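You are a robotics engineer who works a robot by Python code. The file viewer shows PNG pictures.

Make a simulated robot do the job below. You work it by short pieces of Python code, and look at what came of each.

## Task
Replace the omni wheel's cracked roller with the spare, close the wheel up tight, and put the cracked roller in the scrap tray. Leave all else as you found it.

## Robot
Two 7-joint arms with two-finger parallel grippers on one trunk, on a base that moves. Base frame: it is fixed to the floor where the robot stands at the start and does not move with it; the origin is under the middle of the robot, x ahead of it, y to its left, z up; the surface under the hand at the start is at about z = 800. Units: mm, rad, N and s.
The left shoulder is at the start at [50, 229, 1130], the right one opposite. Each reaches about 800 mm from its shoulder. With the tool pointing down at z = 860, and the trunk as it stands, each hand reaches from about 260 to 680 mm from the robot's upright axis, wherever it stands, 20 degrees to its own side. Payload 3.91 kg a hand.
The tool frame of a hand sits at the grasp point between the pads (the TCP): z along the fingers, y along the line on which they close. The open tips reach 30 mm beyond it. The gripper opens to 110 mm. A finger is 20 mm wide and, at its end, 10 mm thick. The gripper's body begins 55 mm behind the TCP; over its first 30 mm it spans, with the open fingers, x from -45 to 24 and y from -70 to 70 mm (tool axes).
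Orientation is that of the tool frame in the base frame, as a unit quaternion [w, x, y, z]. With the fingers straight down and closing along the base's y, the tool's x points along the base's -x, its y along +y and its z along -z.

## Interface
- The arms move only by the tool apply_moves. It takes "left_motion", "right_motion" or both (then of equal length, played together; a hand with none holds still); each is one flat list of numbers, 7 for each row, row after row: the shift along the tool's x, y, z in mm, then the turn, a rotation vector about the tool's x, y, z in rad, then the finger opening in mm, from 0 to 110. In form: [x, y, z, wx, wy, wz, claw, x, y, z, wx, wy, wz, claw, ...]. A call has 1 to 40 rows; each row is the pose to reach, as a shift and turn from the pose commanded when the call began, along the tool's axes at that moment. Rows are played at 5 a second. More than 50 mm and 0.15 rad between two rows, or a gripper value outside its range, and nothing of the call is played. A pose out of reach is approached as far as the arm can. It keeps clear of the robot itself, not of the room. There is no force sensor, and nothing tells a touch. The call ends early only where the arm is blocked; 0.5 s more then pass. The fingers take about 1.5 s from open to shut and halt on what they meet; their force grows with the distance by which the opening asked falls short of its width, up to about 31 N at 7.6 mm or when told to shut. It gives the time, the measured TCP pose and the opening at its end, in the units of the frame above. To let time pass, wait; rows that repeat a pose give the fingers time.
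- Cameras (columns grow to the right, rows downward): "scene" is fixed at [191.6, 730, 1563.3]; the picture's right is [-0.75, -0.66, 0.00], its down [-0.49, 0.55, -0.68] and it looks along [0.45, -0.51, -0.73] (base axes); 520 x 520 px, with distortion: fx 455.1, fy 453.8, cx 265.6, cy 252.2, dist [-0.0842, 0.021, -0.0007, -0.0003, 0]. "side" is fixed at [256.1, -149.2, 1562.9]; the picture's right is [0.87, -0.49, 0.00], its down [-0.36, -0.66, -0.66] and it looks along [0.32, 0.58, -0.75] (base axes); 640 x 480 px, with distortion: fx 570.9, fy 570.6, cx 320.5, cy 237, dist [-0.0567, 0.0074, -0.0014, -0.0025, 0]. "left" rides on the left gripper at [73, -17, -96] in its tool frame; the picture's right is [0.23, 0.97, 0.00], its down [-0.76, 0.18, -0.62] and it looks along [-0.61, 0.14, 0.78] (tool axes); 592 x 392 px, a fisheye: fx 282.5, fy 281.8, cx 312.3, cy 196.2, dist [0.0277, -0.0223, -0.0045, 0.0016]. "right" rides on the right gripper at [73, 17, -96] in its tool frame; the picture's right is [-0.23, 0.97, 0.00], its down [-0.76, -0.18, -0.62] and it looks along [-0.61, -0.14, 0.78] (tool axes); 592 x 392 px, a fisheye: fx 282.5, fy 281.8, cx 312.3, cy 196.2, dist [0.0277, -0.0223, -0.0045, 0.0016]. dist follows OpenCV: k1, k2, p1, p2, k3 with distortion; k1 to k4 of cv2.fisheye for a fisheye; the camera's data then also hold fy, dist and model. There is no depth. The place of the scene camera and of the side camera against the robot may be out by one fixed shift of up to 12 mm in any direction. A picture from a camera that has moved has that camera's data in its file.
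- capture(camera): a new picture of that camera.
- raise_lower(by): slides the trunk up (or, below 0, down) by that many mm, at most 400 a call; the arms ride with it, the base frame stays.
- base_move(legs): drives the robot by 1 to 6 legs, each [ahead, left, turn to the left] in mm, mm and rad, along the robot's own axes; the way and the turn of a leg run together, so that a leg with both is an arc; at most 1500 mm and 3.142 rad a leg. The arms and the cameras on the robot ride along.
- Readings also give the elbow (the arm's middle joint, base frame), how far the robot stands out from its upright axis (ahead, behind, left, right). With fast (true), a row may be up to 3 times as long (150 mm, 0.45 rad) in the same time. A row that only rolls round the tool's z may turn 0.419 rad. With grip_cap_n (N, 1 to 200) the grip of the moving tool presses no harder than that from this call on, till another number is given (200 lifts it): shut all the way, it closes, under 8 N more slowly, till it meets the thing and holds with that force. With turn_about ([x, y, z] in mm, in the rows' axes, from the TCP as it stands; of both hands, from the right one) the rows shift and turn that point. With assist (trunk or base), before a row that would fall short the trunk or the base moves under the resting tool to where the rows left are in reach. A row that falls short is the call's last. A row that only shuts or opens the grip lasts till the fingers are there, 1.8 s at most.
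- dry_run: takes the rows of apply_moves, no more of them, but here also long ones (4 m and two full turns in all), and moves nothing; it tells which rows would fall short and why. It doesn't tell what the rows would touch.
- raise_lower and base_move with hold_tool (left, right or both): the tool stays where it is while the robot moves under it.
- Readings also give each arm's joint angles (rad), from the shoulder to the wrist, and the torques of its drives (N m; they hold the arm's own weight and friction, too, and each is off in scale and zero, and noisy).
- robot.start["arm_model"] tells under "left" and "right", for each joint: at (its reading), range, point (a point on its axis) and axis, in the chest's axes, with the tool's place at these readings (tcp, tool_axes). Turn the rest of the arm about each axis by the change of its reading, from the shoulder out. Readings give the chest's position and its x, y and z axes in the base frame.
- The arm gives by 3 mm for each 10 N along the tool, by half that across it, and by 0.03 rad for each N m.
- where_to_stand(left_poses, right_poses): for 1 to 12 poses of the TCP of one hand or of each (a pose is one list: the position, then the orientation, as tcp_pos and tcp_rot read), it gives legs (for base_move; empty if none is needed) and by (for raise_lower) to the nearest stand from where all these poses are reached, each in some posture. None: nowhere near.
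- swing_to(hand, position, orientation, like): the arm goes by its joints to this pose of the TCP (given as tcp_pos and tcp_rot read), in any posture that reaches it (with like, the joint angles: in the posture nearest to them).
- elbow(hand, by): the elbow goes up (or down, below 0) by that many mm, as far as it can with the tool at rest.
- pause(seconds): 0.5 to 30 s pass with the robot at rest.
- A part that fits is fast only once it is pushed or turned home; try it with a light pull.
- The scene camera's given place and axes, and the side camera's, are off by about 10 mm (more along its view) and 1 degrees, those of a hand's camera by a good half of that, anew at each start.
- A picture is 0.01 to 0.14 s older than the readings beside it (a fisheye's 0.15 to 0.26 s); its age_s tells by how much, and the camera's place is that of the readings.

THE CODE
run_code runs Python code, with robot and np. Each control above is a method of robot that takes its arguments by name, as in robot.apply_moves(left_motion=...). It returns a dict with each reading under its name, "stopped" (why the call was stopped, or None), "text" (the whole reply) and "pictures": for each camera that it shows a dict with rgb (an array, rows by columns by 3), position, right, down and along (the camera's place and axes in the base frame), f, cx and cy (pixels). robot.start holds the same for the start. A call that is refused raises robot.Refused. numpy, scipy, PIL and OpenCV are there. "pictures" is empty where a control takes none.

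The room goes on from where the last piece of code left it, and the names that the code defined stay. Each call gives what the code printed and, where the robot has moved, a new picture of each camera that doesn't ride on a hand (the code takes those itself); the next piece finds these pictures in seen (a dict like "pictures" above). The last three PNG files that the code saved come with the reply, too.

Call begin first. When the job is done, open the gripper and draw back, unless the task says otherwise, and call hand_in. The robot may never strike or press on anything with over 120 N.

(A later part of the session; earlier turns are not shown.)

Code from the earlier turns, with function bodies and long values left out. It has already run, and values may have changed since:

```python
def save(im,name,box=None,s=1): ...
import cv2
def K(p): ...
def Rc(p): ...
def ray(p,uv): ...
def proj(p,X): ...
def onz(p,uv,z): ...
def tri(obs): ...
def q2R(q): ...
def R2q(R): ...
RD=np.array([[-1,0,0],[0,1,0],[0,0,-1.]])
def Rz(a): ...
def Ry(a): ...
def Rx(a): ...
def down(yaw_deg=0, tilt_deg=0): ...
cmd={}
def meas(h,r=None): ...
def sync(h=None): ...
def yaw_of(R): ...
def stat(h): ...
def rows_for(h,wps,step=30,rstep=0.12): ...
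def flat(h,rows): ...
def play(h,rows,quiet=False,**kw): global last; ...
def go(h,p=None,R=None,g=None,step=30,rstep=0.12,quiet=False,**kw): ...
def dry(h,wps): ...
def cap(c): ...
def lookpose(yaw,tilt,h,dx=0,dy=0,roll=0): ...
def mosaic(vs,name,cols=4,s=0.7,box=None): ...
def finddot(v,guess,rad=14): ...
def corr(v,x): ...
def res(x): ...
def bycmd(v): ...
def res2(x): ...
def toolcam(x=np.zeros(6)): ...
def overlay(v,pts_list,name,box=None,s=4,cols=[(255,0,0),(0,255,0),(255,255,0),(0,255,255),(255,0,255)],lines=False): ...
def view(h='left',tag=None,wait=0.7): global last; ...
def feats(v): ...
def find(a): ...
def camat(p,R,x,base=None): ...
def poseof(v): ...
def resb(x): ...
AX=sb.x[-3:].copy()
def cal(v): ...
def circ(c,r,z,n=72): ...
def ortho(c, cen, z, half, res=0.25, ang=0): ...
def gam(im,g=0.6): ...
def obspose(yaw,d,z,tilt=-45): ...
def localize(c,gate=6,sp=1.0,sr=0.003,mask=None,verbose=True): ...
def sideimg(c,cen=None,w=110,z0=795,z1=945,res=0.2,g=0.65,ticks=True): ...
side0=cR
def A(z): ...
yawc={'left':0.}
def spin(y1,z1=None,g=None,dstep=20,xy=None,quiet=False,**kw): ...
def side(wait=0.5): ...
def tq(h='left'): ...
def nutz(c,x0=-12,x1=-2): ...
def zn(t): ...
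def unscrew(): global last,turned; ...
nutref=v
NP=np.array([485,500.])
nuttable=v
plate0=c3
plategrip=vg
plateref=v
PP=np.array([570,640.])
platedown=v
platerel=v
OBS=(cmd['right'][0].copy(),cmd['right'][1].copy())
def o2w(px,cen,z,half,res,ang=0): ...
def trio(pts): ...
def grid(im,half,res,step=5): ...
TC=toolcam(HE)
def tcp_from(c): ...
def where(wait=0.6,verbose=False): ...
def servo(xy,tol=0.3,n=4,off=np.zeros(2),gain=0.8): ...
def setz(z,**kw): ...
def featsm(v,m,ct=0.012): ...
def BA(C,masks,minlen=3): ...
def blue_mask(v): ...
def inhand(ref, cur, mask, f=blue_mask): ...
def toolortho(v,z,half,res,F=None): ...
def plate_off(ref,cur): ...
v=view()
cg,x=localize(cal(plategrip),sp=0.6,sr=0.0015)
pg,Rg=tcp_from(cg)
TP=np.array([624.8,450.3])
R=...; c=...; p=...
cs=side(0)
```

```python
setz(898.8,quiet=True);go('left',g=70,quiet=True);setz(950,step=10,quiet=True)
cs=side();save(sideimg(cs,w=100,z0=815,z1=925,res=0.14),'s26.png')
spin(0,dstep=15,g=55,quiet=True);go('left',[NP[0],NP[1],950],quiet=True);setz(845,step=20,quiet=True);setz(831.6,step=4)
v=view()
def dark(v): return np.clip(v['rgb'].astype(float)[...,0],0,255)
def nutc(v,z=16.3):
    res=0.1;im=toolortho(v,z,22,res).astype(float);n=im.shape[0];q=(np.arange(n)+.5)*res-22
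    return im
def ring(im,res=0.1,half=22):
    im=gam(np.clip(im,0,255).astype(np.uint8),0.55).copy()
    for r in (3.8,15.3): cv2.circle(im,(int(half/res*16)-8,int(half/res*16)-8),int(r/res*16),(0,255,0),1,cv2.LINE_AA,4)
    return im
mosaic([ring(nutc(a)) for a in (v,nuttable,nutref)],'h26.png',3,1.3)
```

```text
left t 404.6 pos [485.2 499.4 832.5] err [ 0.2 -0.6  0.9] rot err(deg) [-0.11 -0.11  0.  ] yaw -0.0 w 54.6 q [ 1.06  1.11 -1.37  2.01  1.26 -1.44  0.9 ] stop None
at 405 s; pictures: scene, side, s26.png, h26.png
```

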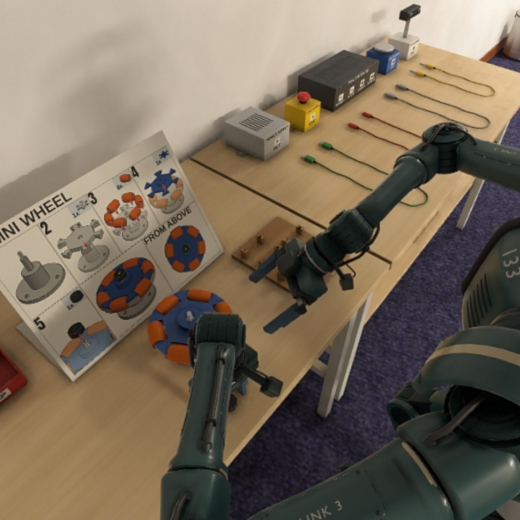

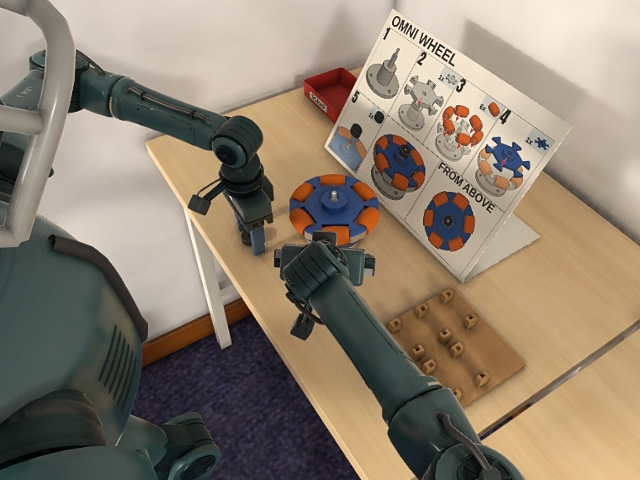

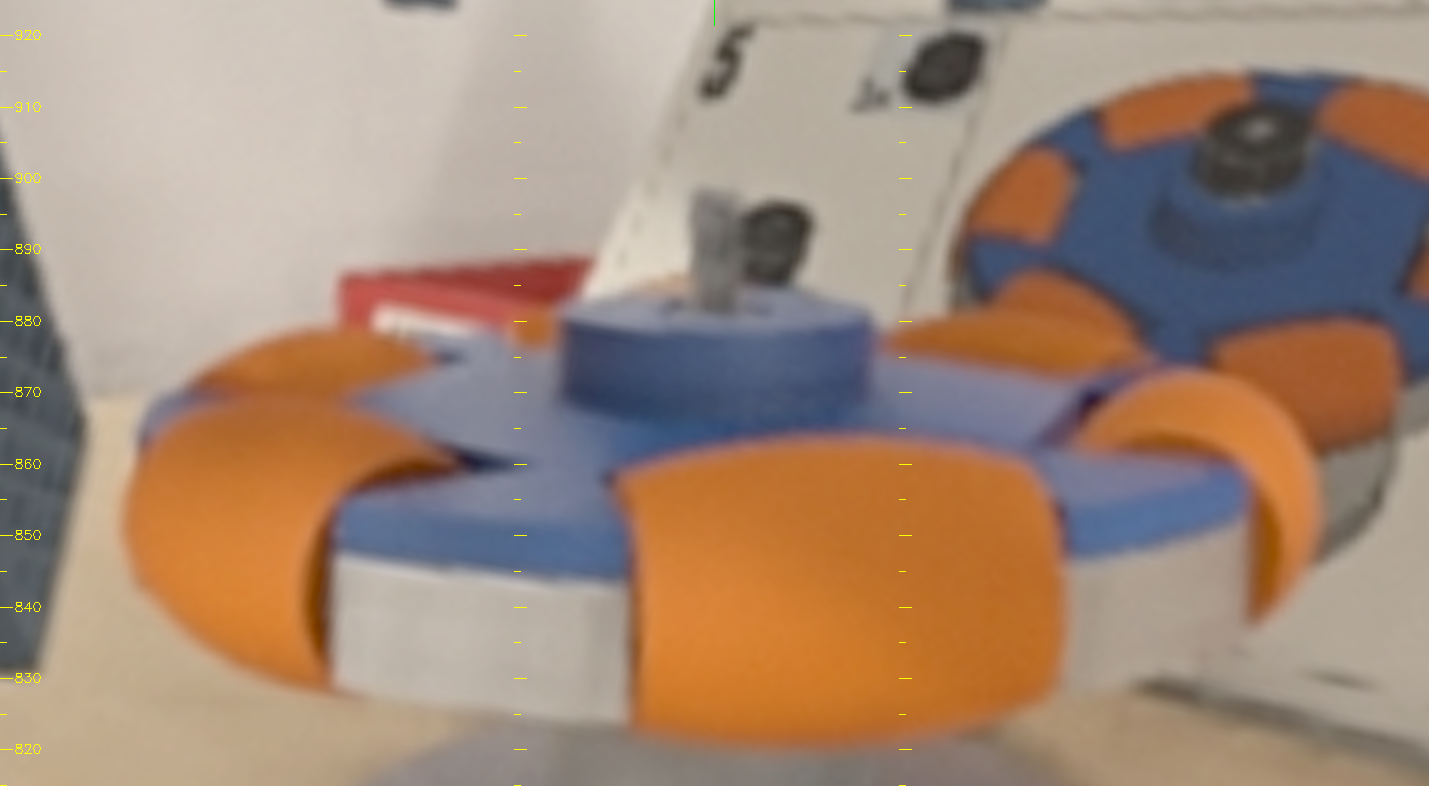

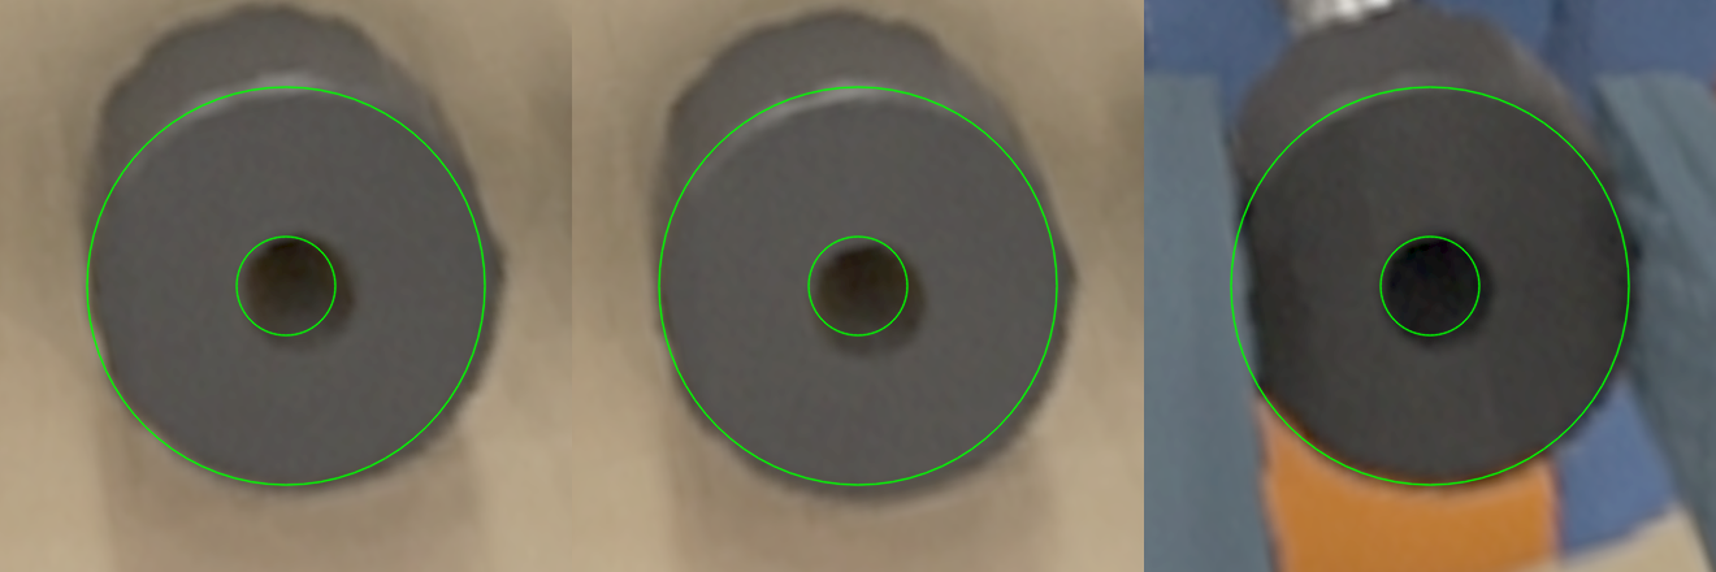

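```python
go('left',g=0);last=robot.pause(seconds=0.5);stat('left');print(tq())
setz(850,step=6,quiet=True);setz(945,step=20,quiet=True);go('left',A(945),quiet=True);spin(60,dstep=15,quiet=True)
p,R,c=where();print(p)
cn,x=localize(cal(nutref),sp=0.6,sr=0.0015);print('ref',tcp_from(cn)[0])
setz(931,step=4,quiet=True);TN=np.array([624.9,450.6]);c=servo(TN,tol=0.4,gain=0.6,n=4);print(tq())
cs=side(0);save(sideimg(cs,w=50,z0=870,z1=935,res=0.1),'s27.png')
mosaic([ring(nutc(a)) for a in (c,nutref)],'h27.png',2,1.3)
```

```text
left t 406.0 pos [484.9 499.7 832.5] err [-0.1 -0.3  0.9] rot err(deg) [-0.11 -0.23  0.  ] yaw -0.0 w 30.2 q [ 1.06  1.11 -1.37  2.01  1.26 -1.44  0.9 ] stop None
left t 406.5 pos [484.9 499.7 832.5] err [-0.1 -0.3  0.9] rot err(deg) [-0.11 -0.11  0.  ] yaw -0.0 w 30.1 q [ 1.06  1.11 -1.37  2.01  1.26 -1.44  0.9 ] stop None
[ 7.06  3.07  3.92  1.34  0.03  0.05 -0.06]
[624.59 451.06 945.73]
localize n 147 inl 130 med 0.22 [-0.06 -0.47 -0.04] [ 0.08  0.02 -0.01]
ref [624.96 450.75 945.71]
 true [624.92 449.98 931.94] yaw 59.90 err [-0.03  0.6 ] cmd [624.7 450.2 931. ]
 true [625.05 451.57 932.01] yaw 59.96 err [-0.17 -0.99] cmd [624.68 450.56 931.  ]
 true [624.11 451.04 931.9 ] yaw 59.83 err [ 0.77 -0.46] cmd [624.58 449.97 931.  ]
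 true [624.89 450.49 931.84] yaw 59.81 err [-0.01  0.12] cmd [625.04 449.69 931.  ]
[10.65  1.15  4.19  1.12  0.03  0.06 -0.07]
at 417 s; pictures: scene, side, s27.png, h27.png
```

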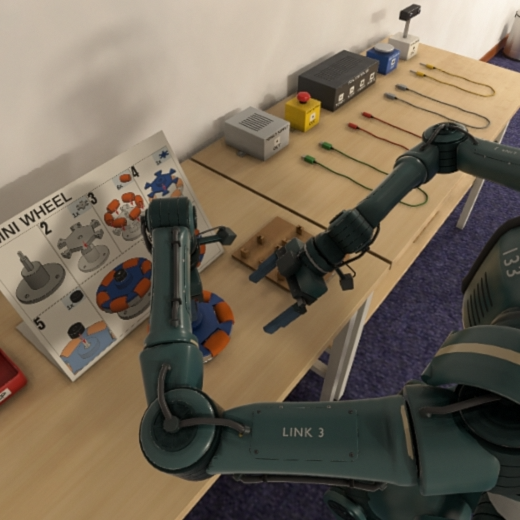

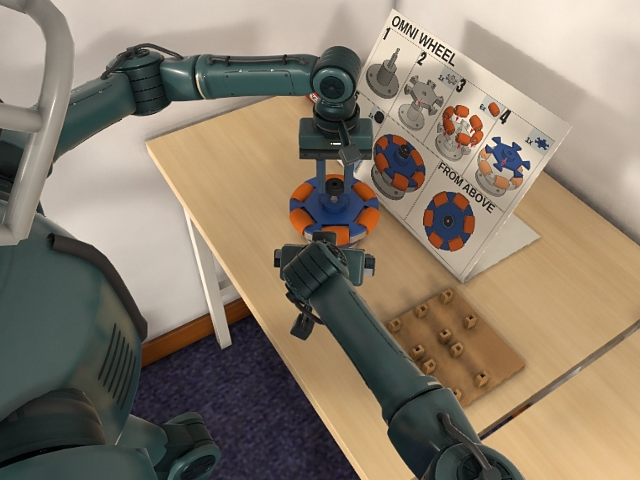

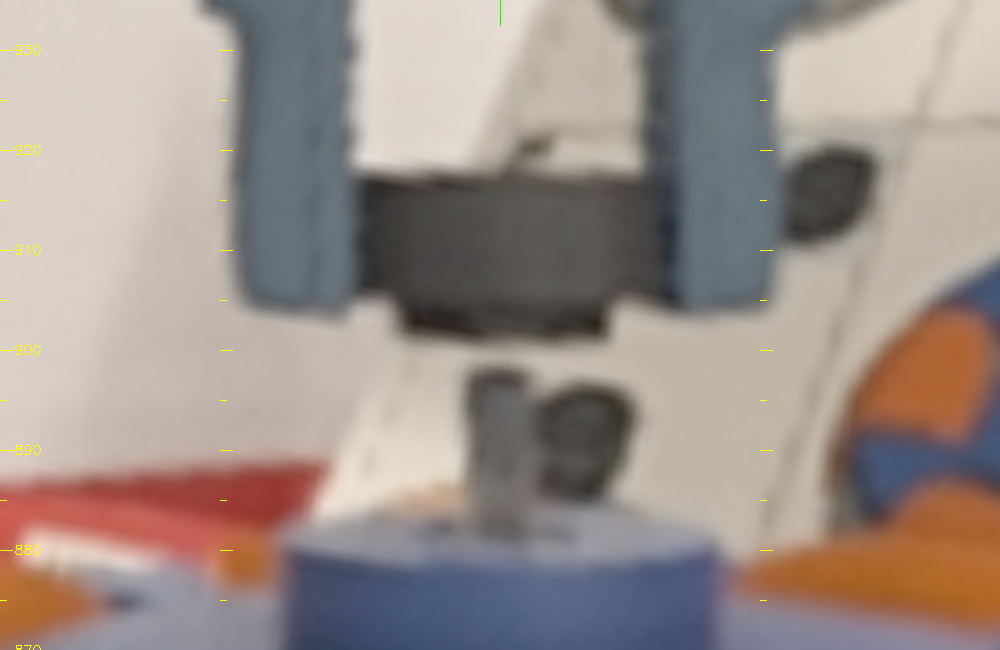

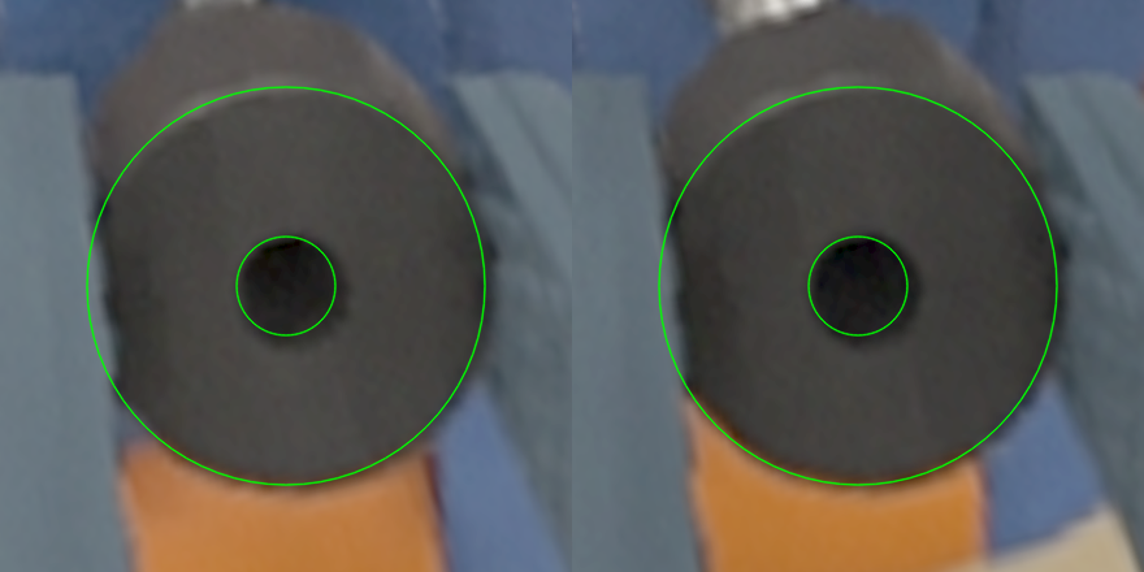

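```python
for z in (929,927,925,922.5,920,918,916.5,915.3,914.3):
    setz(z,quiet=True);p,R,c=where(0.5);print(z,p,meas('left')[0],tq())
    if p[2]-z>2.4: break
cs=side(0);print(nutz(cs));save(sideimg(cs,w=50,z0=870,z1=935,res=0.1),'s28.png')
```

```text
929 [624.5  449.92 930.05] [624.9 450.5 930.6] [10.72  0.83  4.23  1.16  0.03  0.07 -0.07]
927 [624.52 449.8  929.15] [622.9 450.1 928. ] [10.16  0.78  3.72  1.01  0.02  0.07 -0.06]
925 [624.42 449.77 929.16] [622.9 450.  927.9] [ 8.77  0.79  2.87  0.75  0.07  0.27 -0.06]
915.45
at 420 s; pictures: scene, side, s28.png
```

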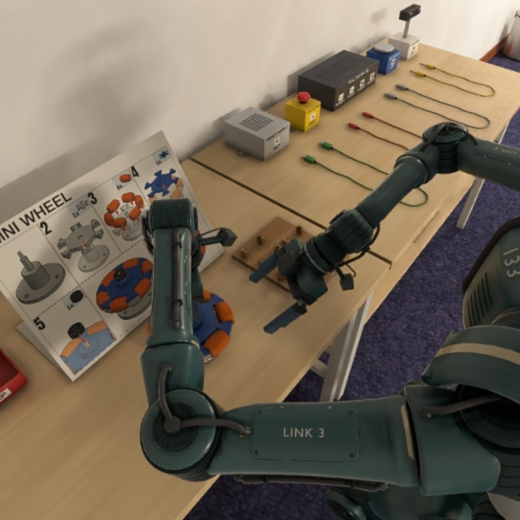

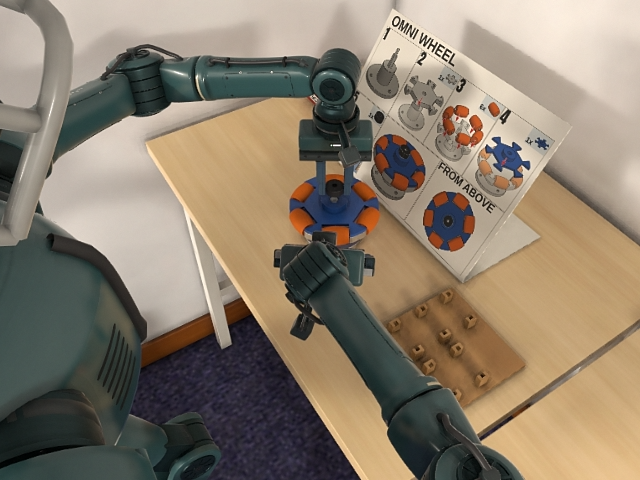

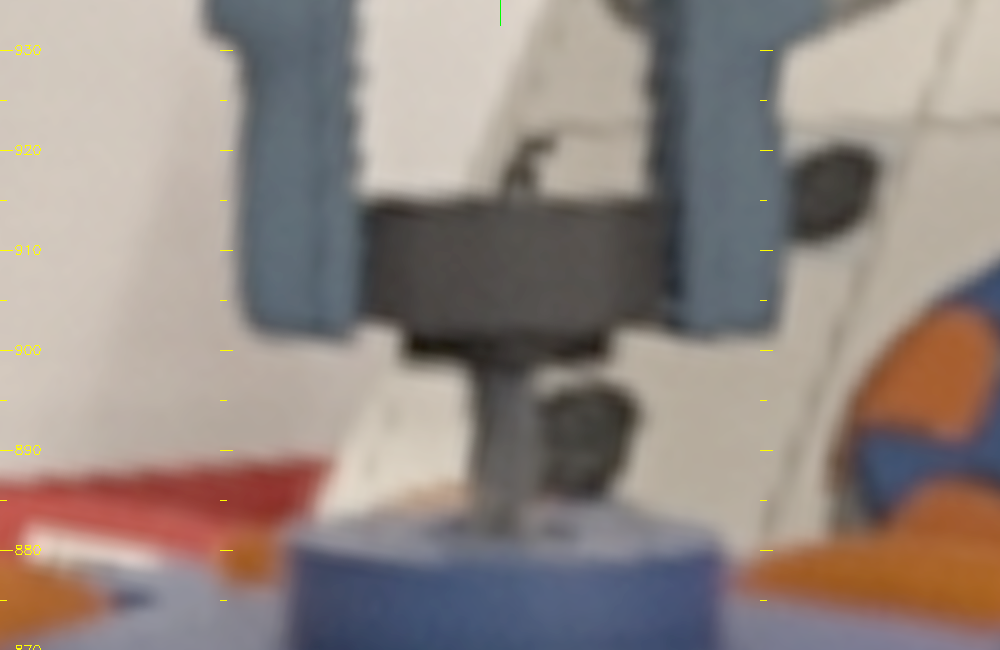

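```python
setz(929.3,quiet=True)
for xy,z in [((625.0,450.3),929.3),((625.0,450.3),927),((625.0,450.3),926)]:
    go('left',[xy[0],xy[1],z],quiet=True);p,R,c=where(0.5);print(xy,z,p,meas('left')[0],tq())
```

```text
(625.0, 450.3) 929.3 [624.55 451.2  930.01] [624.1 450.6 929.4] [10.62  1.02  4.3   1.08  0.02  0.06 -0.06]
(625.0, 450.3) 927 [624.62 451.41 928.65] [624.9 452.2 928.5] [10.67  0.79  4.25  1.06  0.05  0.06 -0.07]
(625.0, 450.3) 926 [624.67 451.56 926.98] [624.5 452.5 927.2] [10.71  0.8   4.25  1.03  0.02  0.04 -0.07]
at 424 s; pictures: scene, side
```

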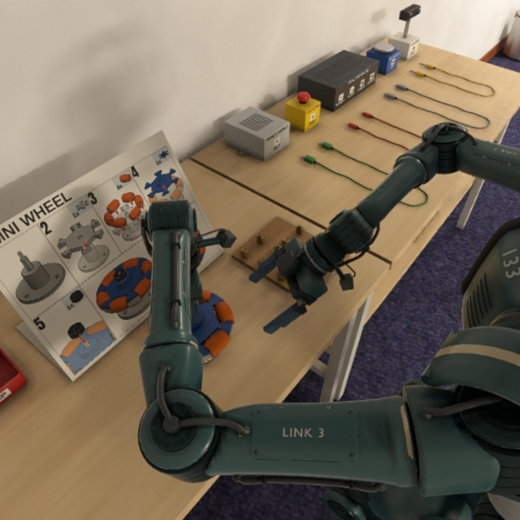

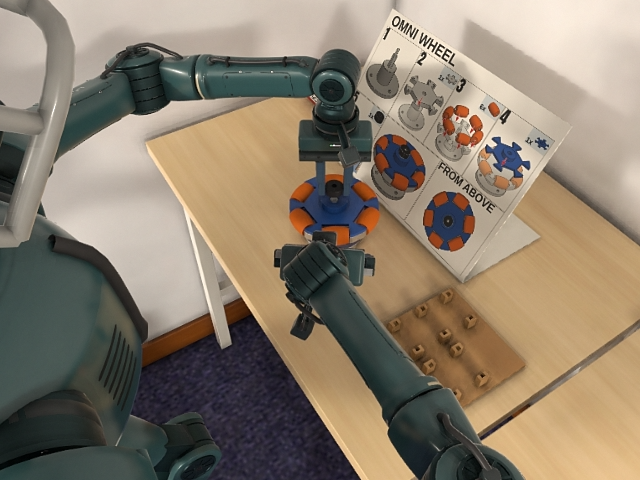

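```python
for z in (924,922,920,918,916.5,915.3,914.3):
    go('left',A(z),quiet=True);p,R,c=where(0.5);print(z,p,meas('left')[0],tq())
    if p[2]-z>2.4: break
cs=side(0);print(nutz(cs));save(sideimg(cs,w=50,z0=870,z1=935,res=0.1),'s29.png')
```

```text
924 [624.7  451.13 924.84] [624.7 451.9 924.4] [10.67  1.08  4.22  1.02  0.03  0.07 -0.06]
922 [624.63 451.31 922.87] [625.  452.2 923. ] [10.69  0.97  4.31  1.07  0.04  0.05 -0.07]
920 [624.73 451.31 920.54] [624.2 450.7 920. ] [10.76  0.99  4.28  1.06  0.03  0.05 -0.06]
918 [624.86 451.26 919.05] [624.4 451.9 919.6] [10.56  0.67  4.13  1.25  0.17 -0.04 -0.05]
916.5 [625.24 451.51 917.54] [625.6 452.2 917.9] [10.63  0.75  4.18  1.35  0.29 -0.19 -0.06]
915.3 [625.24 451.47 917.61] [625.6 452.1 917.9] [ 9.53  0.18  3.6   1.47  0.61 -0.08 -0.08]
914.3 [625.25 451.48 917.64] [625.6 452.1 917.9] [ 8.93 -0.03  3.23  1.44  0.58  0.04 -0.06]
904.05
at 430 s; pictures: scene, side, s29.png
```

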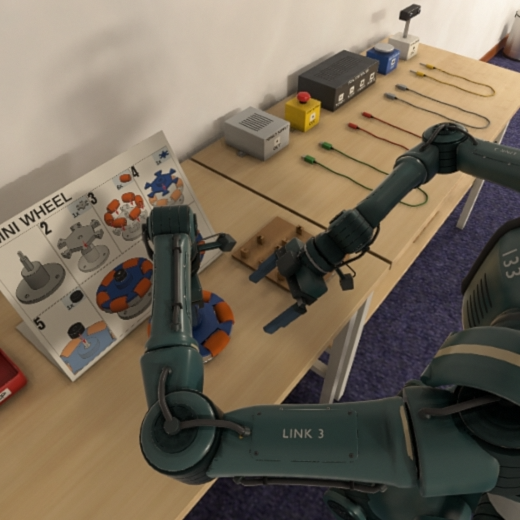

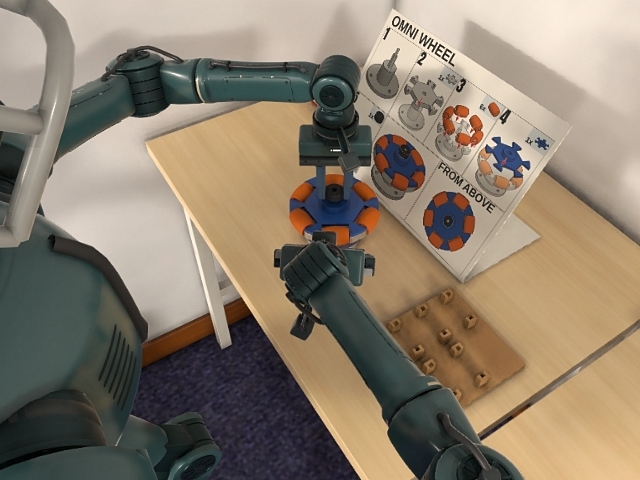

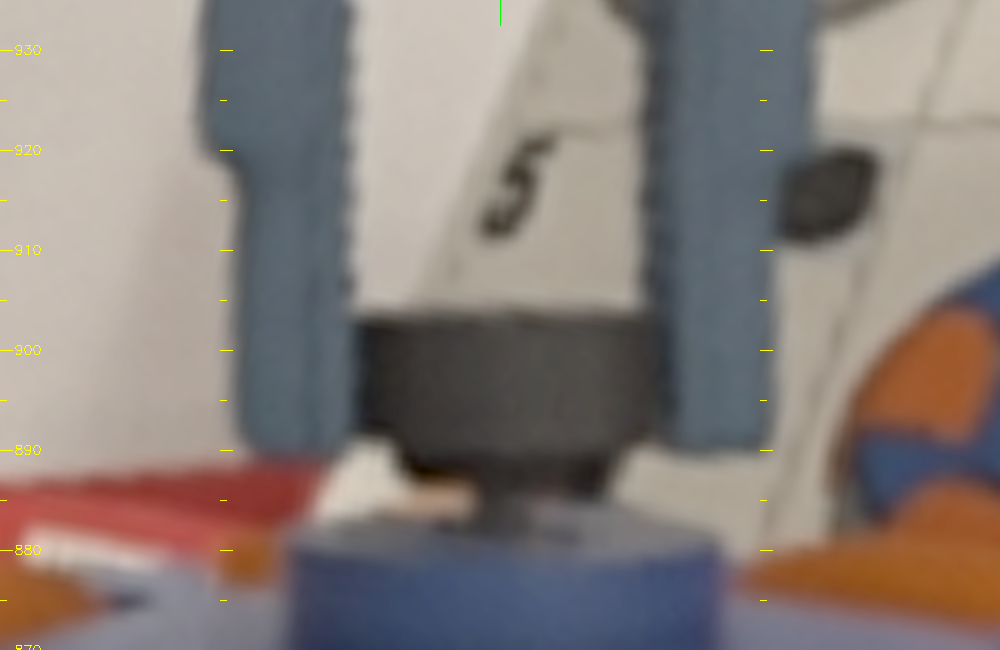

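```python
setz(915.2,quiet=True)
spin(-190,z1=914.5);print(tq());z1=meas('left')[0][2];back=250
setz(918.7,quiet=True);last=robot.pause(seconds=0.5);print('pull',meas('left')[0][2]-z1,tq())
setz(915.5,quiet=True);go('left',g=48,quiet=True);spin(60,quiet=True);cs=side();print('nutz',nutz(cs))
save(sideimg(cs,w=50,z0=870,z1=935,res=0.1),'s30.png')
```

```text
left t 437.5 pos [624.3 450.5 916.6] err [-0.4  0.3  2.1] rot err(deg) [ 0.12  0.1  -0.21] yaw 169.8 w 30.1 q [ 1.41  0.72 -1.42  1.48  1.44 -1.6  -2.57] stop None
[ 9.56 -0.4   3.77  0.23 -0.01  0.57 -0.1 ]
pull 0.0 [12.99  0.62  6.08  0.55 -0.14 -0.11 -0.01]
nutz 903.15
at 444 s; pictures: scene, side, s30.png
```

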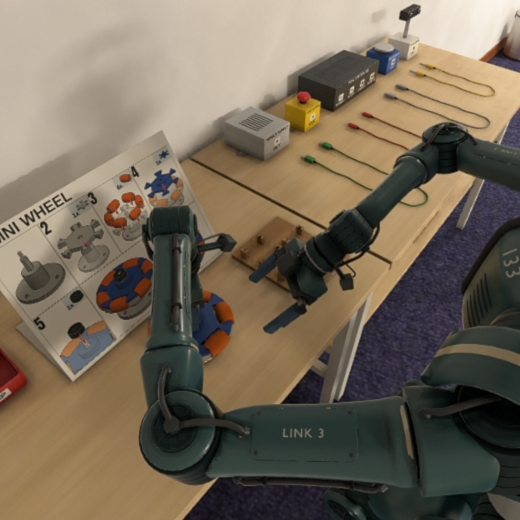

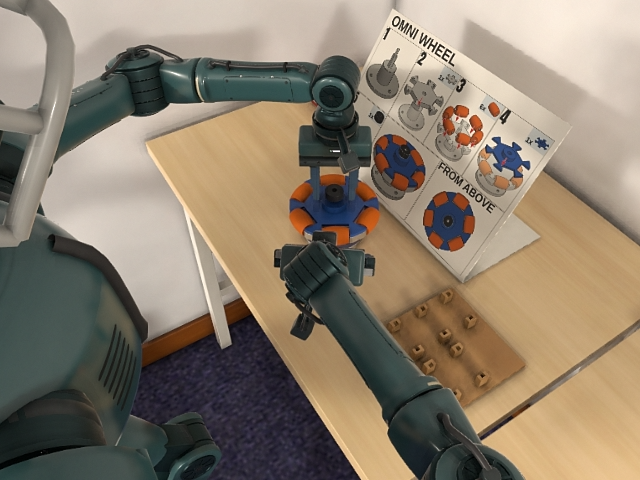

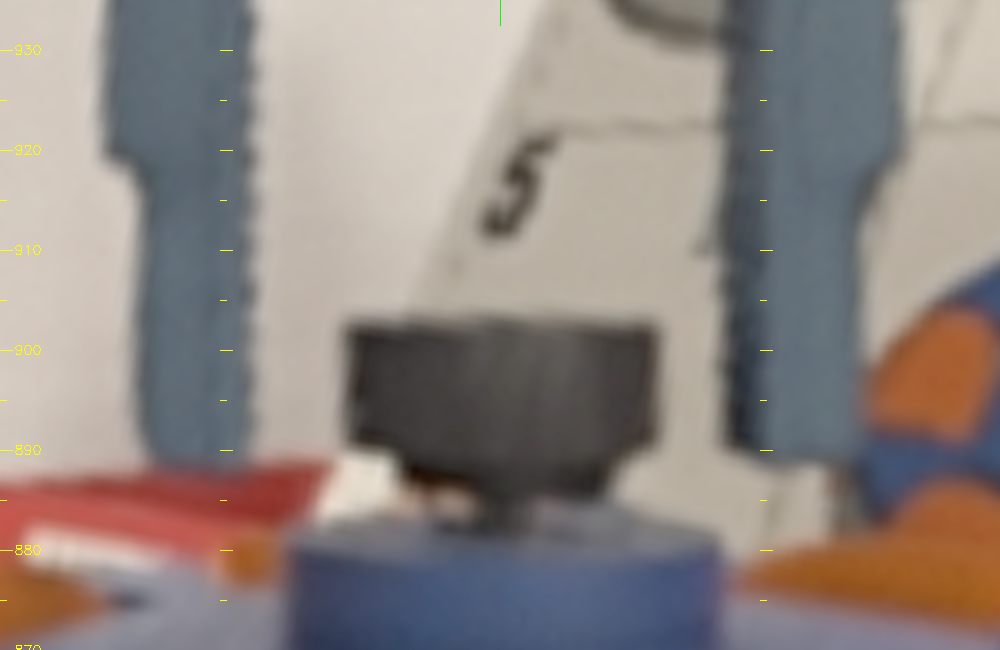

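```python
def zb(b): return 915.6-b/360.
def screw(stepdeg=50,tmax=0.25):
    global back,last
    spin(110,g=48,quiet=True);go('left',A(zb(back)),quiet=True);go('left',g=0,quiet=True);last=robot.pause(seconds=0.5)
    y=110;log=[]
    while y>-190:
        y-=stepdeg;back+=stepdeg
        ok=spin(y,z1=zb(back),quiet=True);t=tq()[6];log.append((back,t,last['left_gripper_width'],round(yaw_of(meas('left')[1]@cmd['left'][1].T@RD),1)))
        if not ok or abs(t+0.06)>tmax: print(log);return False
    print(log,meas('left')[0]);return True
for k in range(3):
    if not screw(): break
    go('left',g=48,quiet=True);spin(60,quiet=True);cs=side();print('nutz',nutz(cs))
save(sideimg(cs,w=50,z0=870,z1=935,res=0.1),'s31.png')
```

```text
[(300, np.float64(-0.1), 30.2, np.float64(0.0)), (350, np.float64(-0.1), 30.2, np.float64(0.1)), (400, np.float64(-0.11), 30.2, np.float64(-0.2)), (450, np.float64(-0.02), 30.2, np.float64(-0.3)), (500, np.float64(0.0), 30.2, np.float64(-0.2)), (550, np.float64(-0.06), 30.2, np.float64(0.1))] [623.3 451.  914.4]
nutz 902.05
[(600, np.float64(-0.11), 30.1, np.float64(0.0)), (650, np.float64(-0.09), 30.1, np.float64(-0.2)), (700, np.float64(-0.07), 30.1, np.float64(-0.1)), (750, np.float64(-0.1), 30.1, np.float64(-0.2)), (800, np.float64(-0.1), 30.1, np.float64(0.2)), (850, np.float64(-0.12), 30.1, np.float64(-0.2))] [625.1 451.2 913.9]
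nutz 900.95
[(900, np.float64(-0.02), 30.2, np.float64(-0.2)), (950, np.float64(-0.01), 30.2, np.float64(-0.0)), (1000, np.float64(-0.09), 30.2, np.float64(0.1)), (1050, np.float64(-0.08), 30.2, np.float64(0.0)), (1100, np.float64(-0.1), 30.2, np.float64(-0.0)), (1150, np.float64(-0.11), 30.2, np.float64(-0.2))] [623.6 451.1 912.5]
nutz 900.05
at 497 s; pictures: scene, side, s31.png
```

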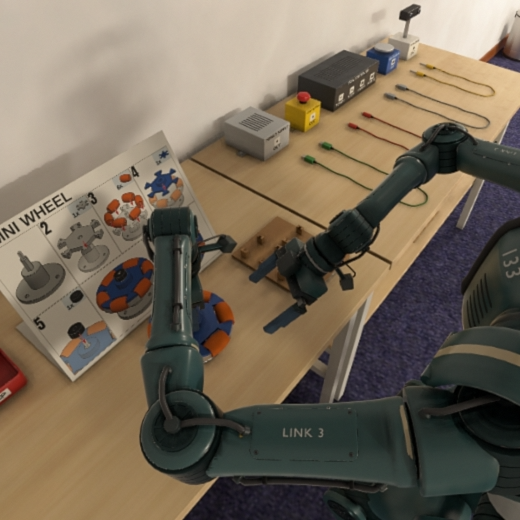

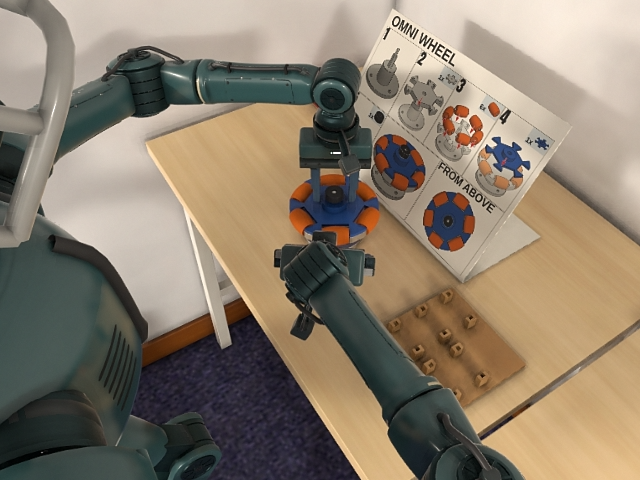

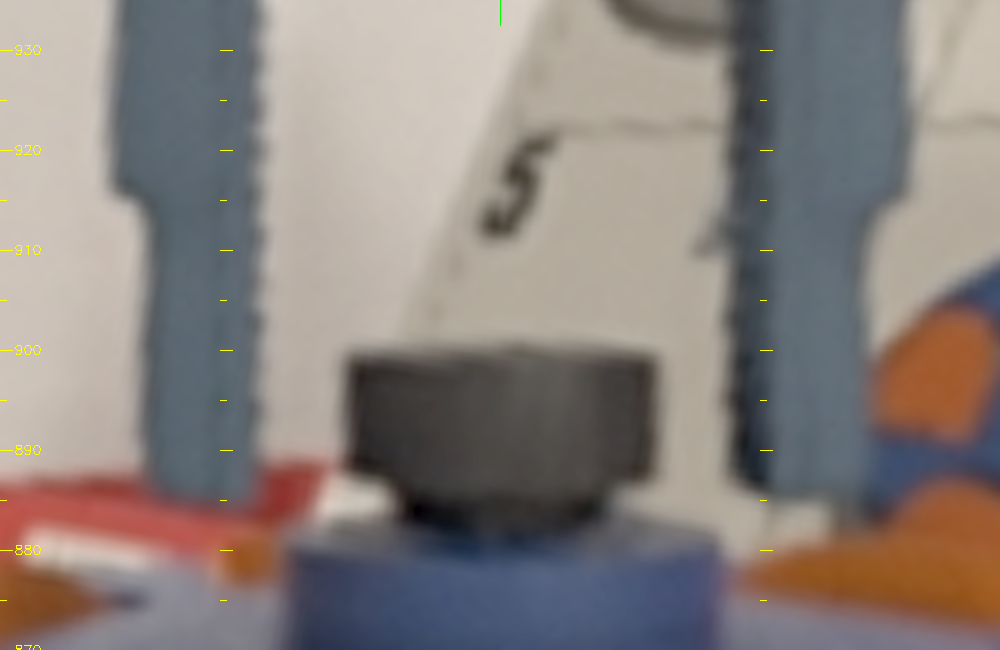

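```python
def screw2(stepdeg=10,tmax=0.25,regrip=True):
    global back,last
    if regrip:
        spin(110,g=48,quiet=True);go('left',A(max(zb(back),911.8)),quiet=True);go('left',g=0,quiet=True);last=robot.pause(seconds=0.5)
    y=yawc['left']
    while y-stepdeg>=-190:
        y-=stepdeg;back+=stepdeg
        ok=spin(y,z1=max(zb(back),911.6),dstep=5,quiet=True);t=tq()[6]
        print((back,y,float(t),last['left_gripper_width'],round(float(yaw_of(meas('left')[1]@cmd['left'][1].T@RD)),1)),end=' ')
        if not ok or abs(t+0.06)>tmax: return False
    return True
print(screw2())
v=view();save(gam(v['rgb']),'h32.png',(220,80,420,260),4)
```

```text
(1160, 100, -0.12, 30.0, -0.0) (1170, 90, -0.11, 30.0, 0.2) (1180, 80, -0.12, 30.0, 0.2) (1190, 70, -0.03, 30.0, -0.2) (1200, 60, -0.11, 30.0, -0.3) (1210, 50, -0.11, 30.0, -0.2) (1220, 40, -0.11, 30.0, -0.0) (1230, 30, -0.11, 30.0, 0.3) (1240, 20, -0.12, 30.0, 0.0) (1250, 10, -0.11, 30.0, 0.2) (1260, 0, -0.11, 30.0, 0.1) (1270, -10, -0.1, 30.0, 0.1) (1280, -20, -0.12, 30.0, -0.0) (1290, -30, -0.12, 30.0, -0.1) (1300, -40, -0.12, 30.0, 0.0) (1310, -50, -0.11, 30.0, -0.1) (1320, -60, -0.11, 30.0, -0.1) (1330, -70, -0.11, 30.0, -0.2) (1340, -80, -0.1, 30.0, -0.2) (1350, -90, -0.12, 30.0, -0.2) (1360, -100, -0.12, 30.0, 0.0) (1370, -110, -0.12, 30.0, -0.1) (1380, -120, -0.11, 30.0, 0.1) (1390, -130, -0.12, 30.0, -0.1) (1400, -140, -0.11, 30.0, -0.0) (1410, -150, -0.12, 30.0, 0.0) (1420, -160, -0.11, 30.0, -0.1) (1430, -170, -0.15, 30.0, 0.1) (1440, -180, -0.18, 30.0, -0.0) (1450, -190, -0.22, 30.0, 0.2) True
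at 522 s; pictures: scene, side, h32.png
```

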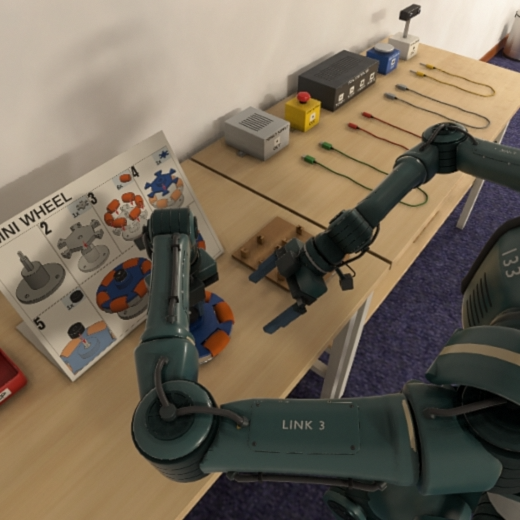

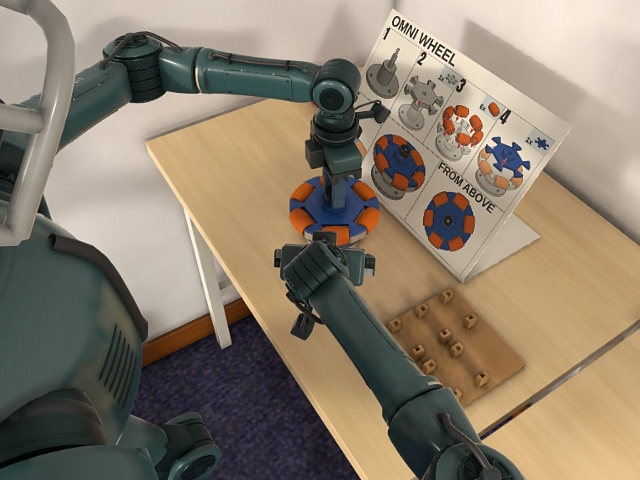

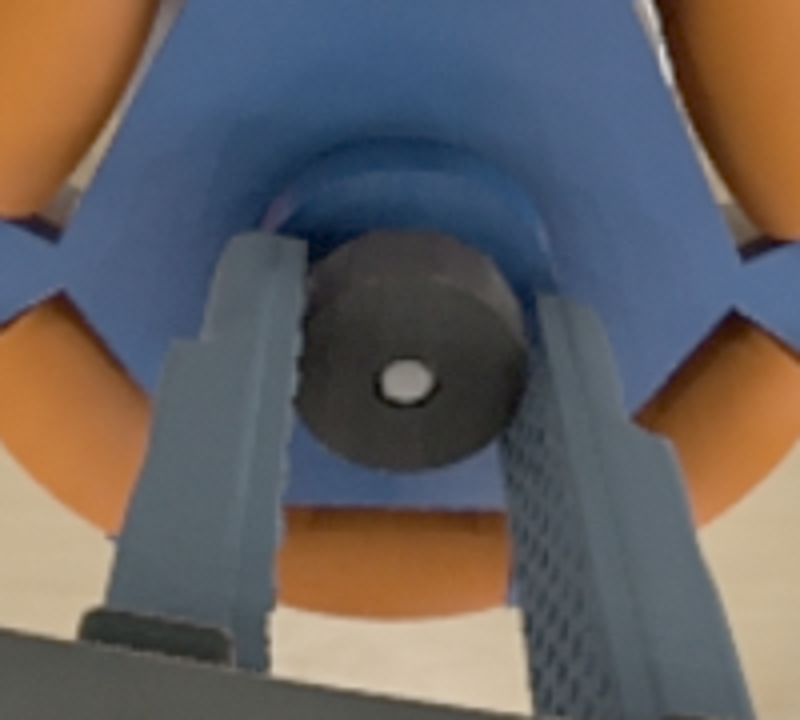

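```python
go('left',g=48,quiet=True);spin(80,quiet=True);go('left',A(912),quiet=True);go('left',g=0,quiet=True);last=robot.pause(seconds=0.5);print(tq(),last['left_gripper_width'])
y=80
for k in range(12):
    y-=5;back+=5;ok=spin(y,dstep=2.5,quiet=True);t=tq()[6]
    print(back,y,t,last['left_gripper_width'],round(float(yaw_of(meas('left')[1]@cmd['left'][1].T@RD)),1))
    if not ok or abs(t+0.06)>0.35: break
```

```text
[10.23  1.12  3.69  1.09  0.24 -0.7  -0.04] 30.2
1455 75 -0.23 30.2 0.2
1460 70 -0.25 30.2 0.5
1465 65 -0.26 30.2 0.5
1470 60 -0.29 30.2 0.8
1475 55 -0.31 30.2 0.5
1480 50 -0.33 30.2 0.7
1485 45 -0.34 30.2 0.6
1490 40 -0.35 30.2 0.4
1495 35 -0.38 30.2 1.1
1500 30 -0.38 30.2 0.9
1505 25 -0.39 30.2 0.9
1510 20 -0.41 30.2 1.0
at 536 s; pictures: scene, side
```

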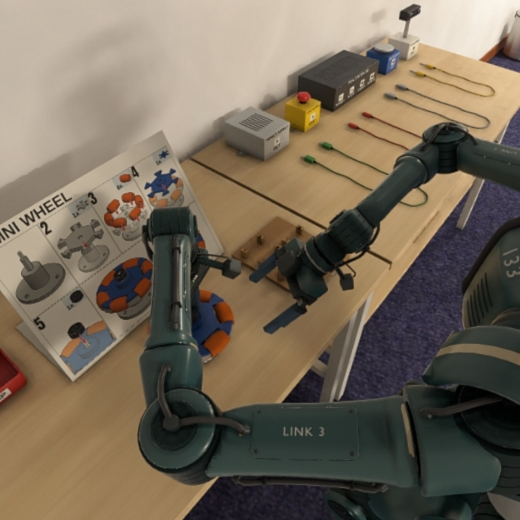

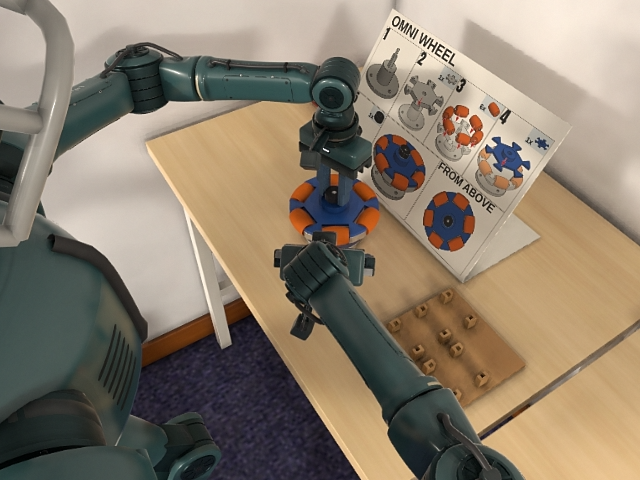

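```python
go('left',g=60,quiet=True);setz(960,step=10,quiet=True)
cs=side();print(nutz(cs),nutz(side0))
mosaic([sideimg(a,w=95,z0=815,z1=915,res=0.14) for a in (cs,side0)],'s33.png',1,1)
spin(60,g=90,quiet=True);p,R,c=where()
mosaic([gam(ortho(a,AX,869,92,0.2,62.5),0.8) for a in (c,plate0)],'o33.png',2,1)
```

```text
898.95 899.15
at 540 s; pictures: scene, side, s33.png, o33.png
```

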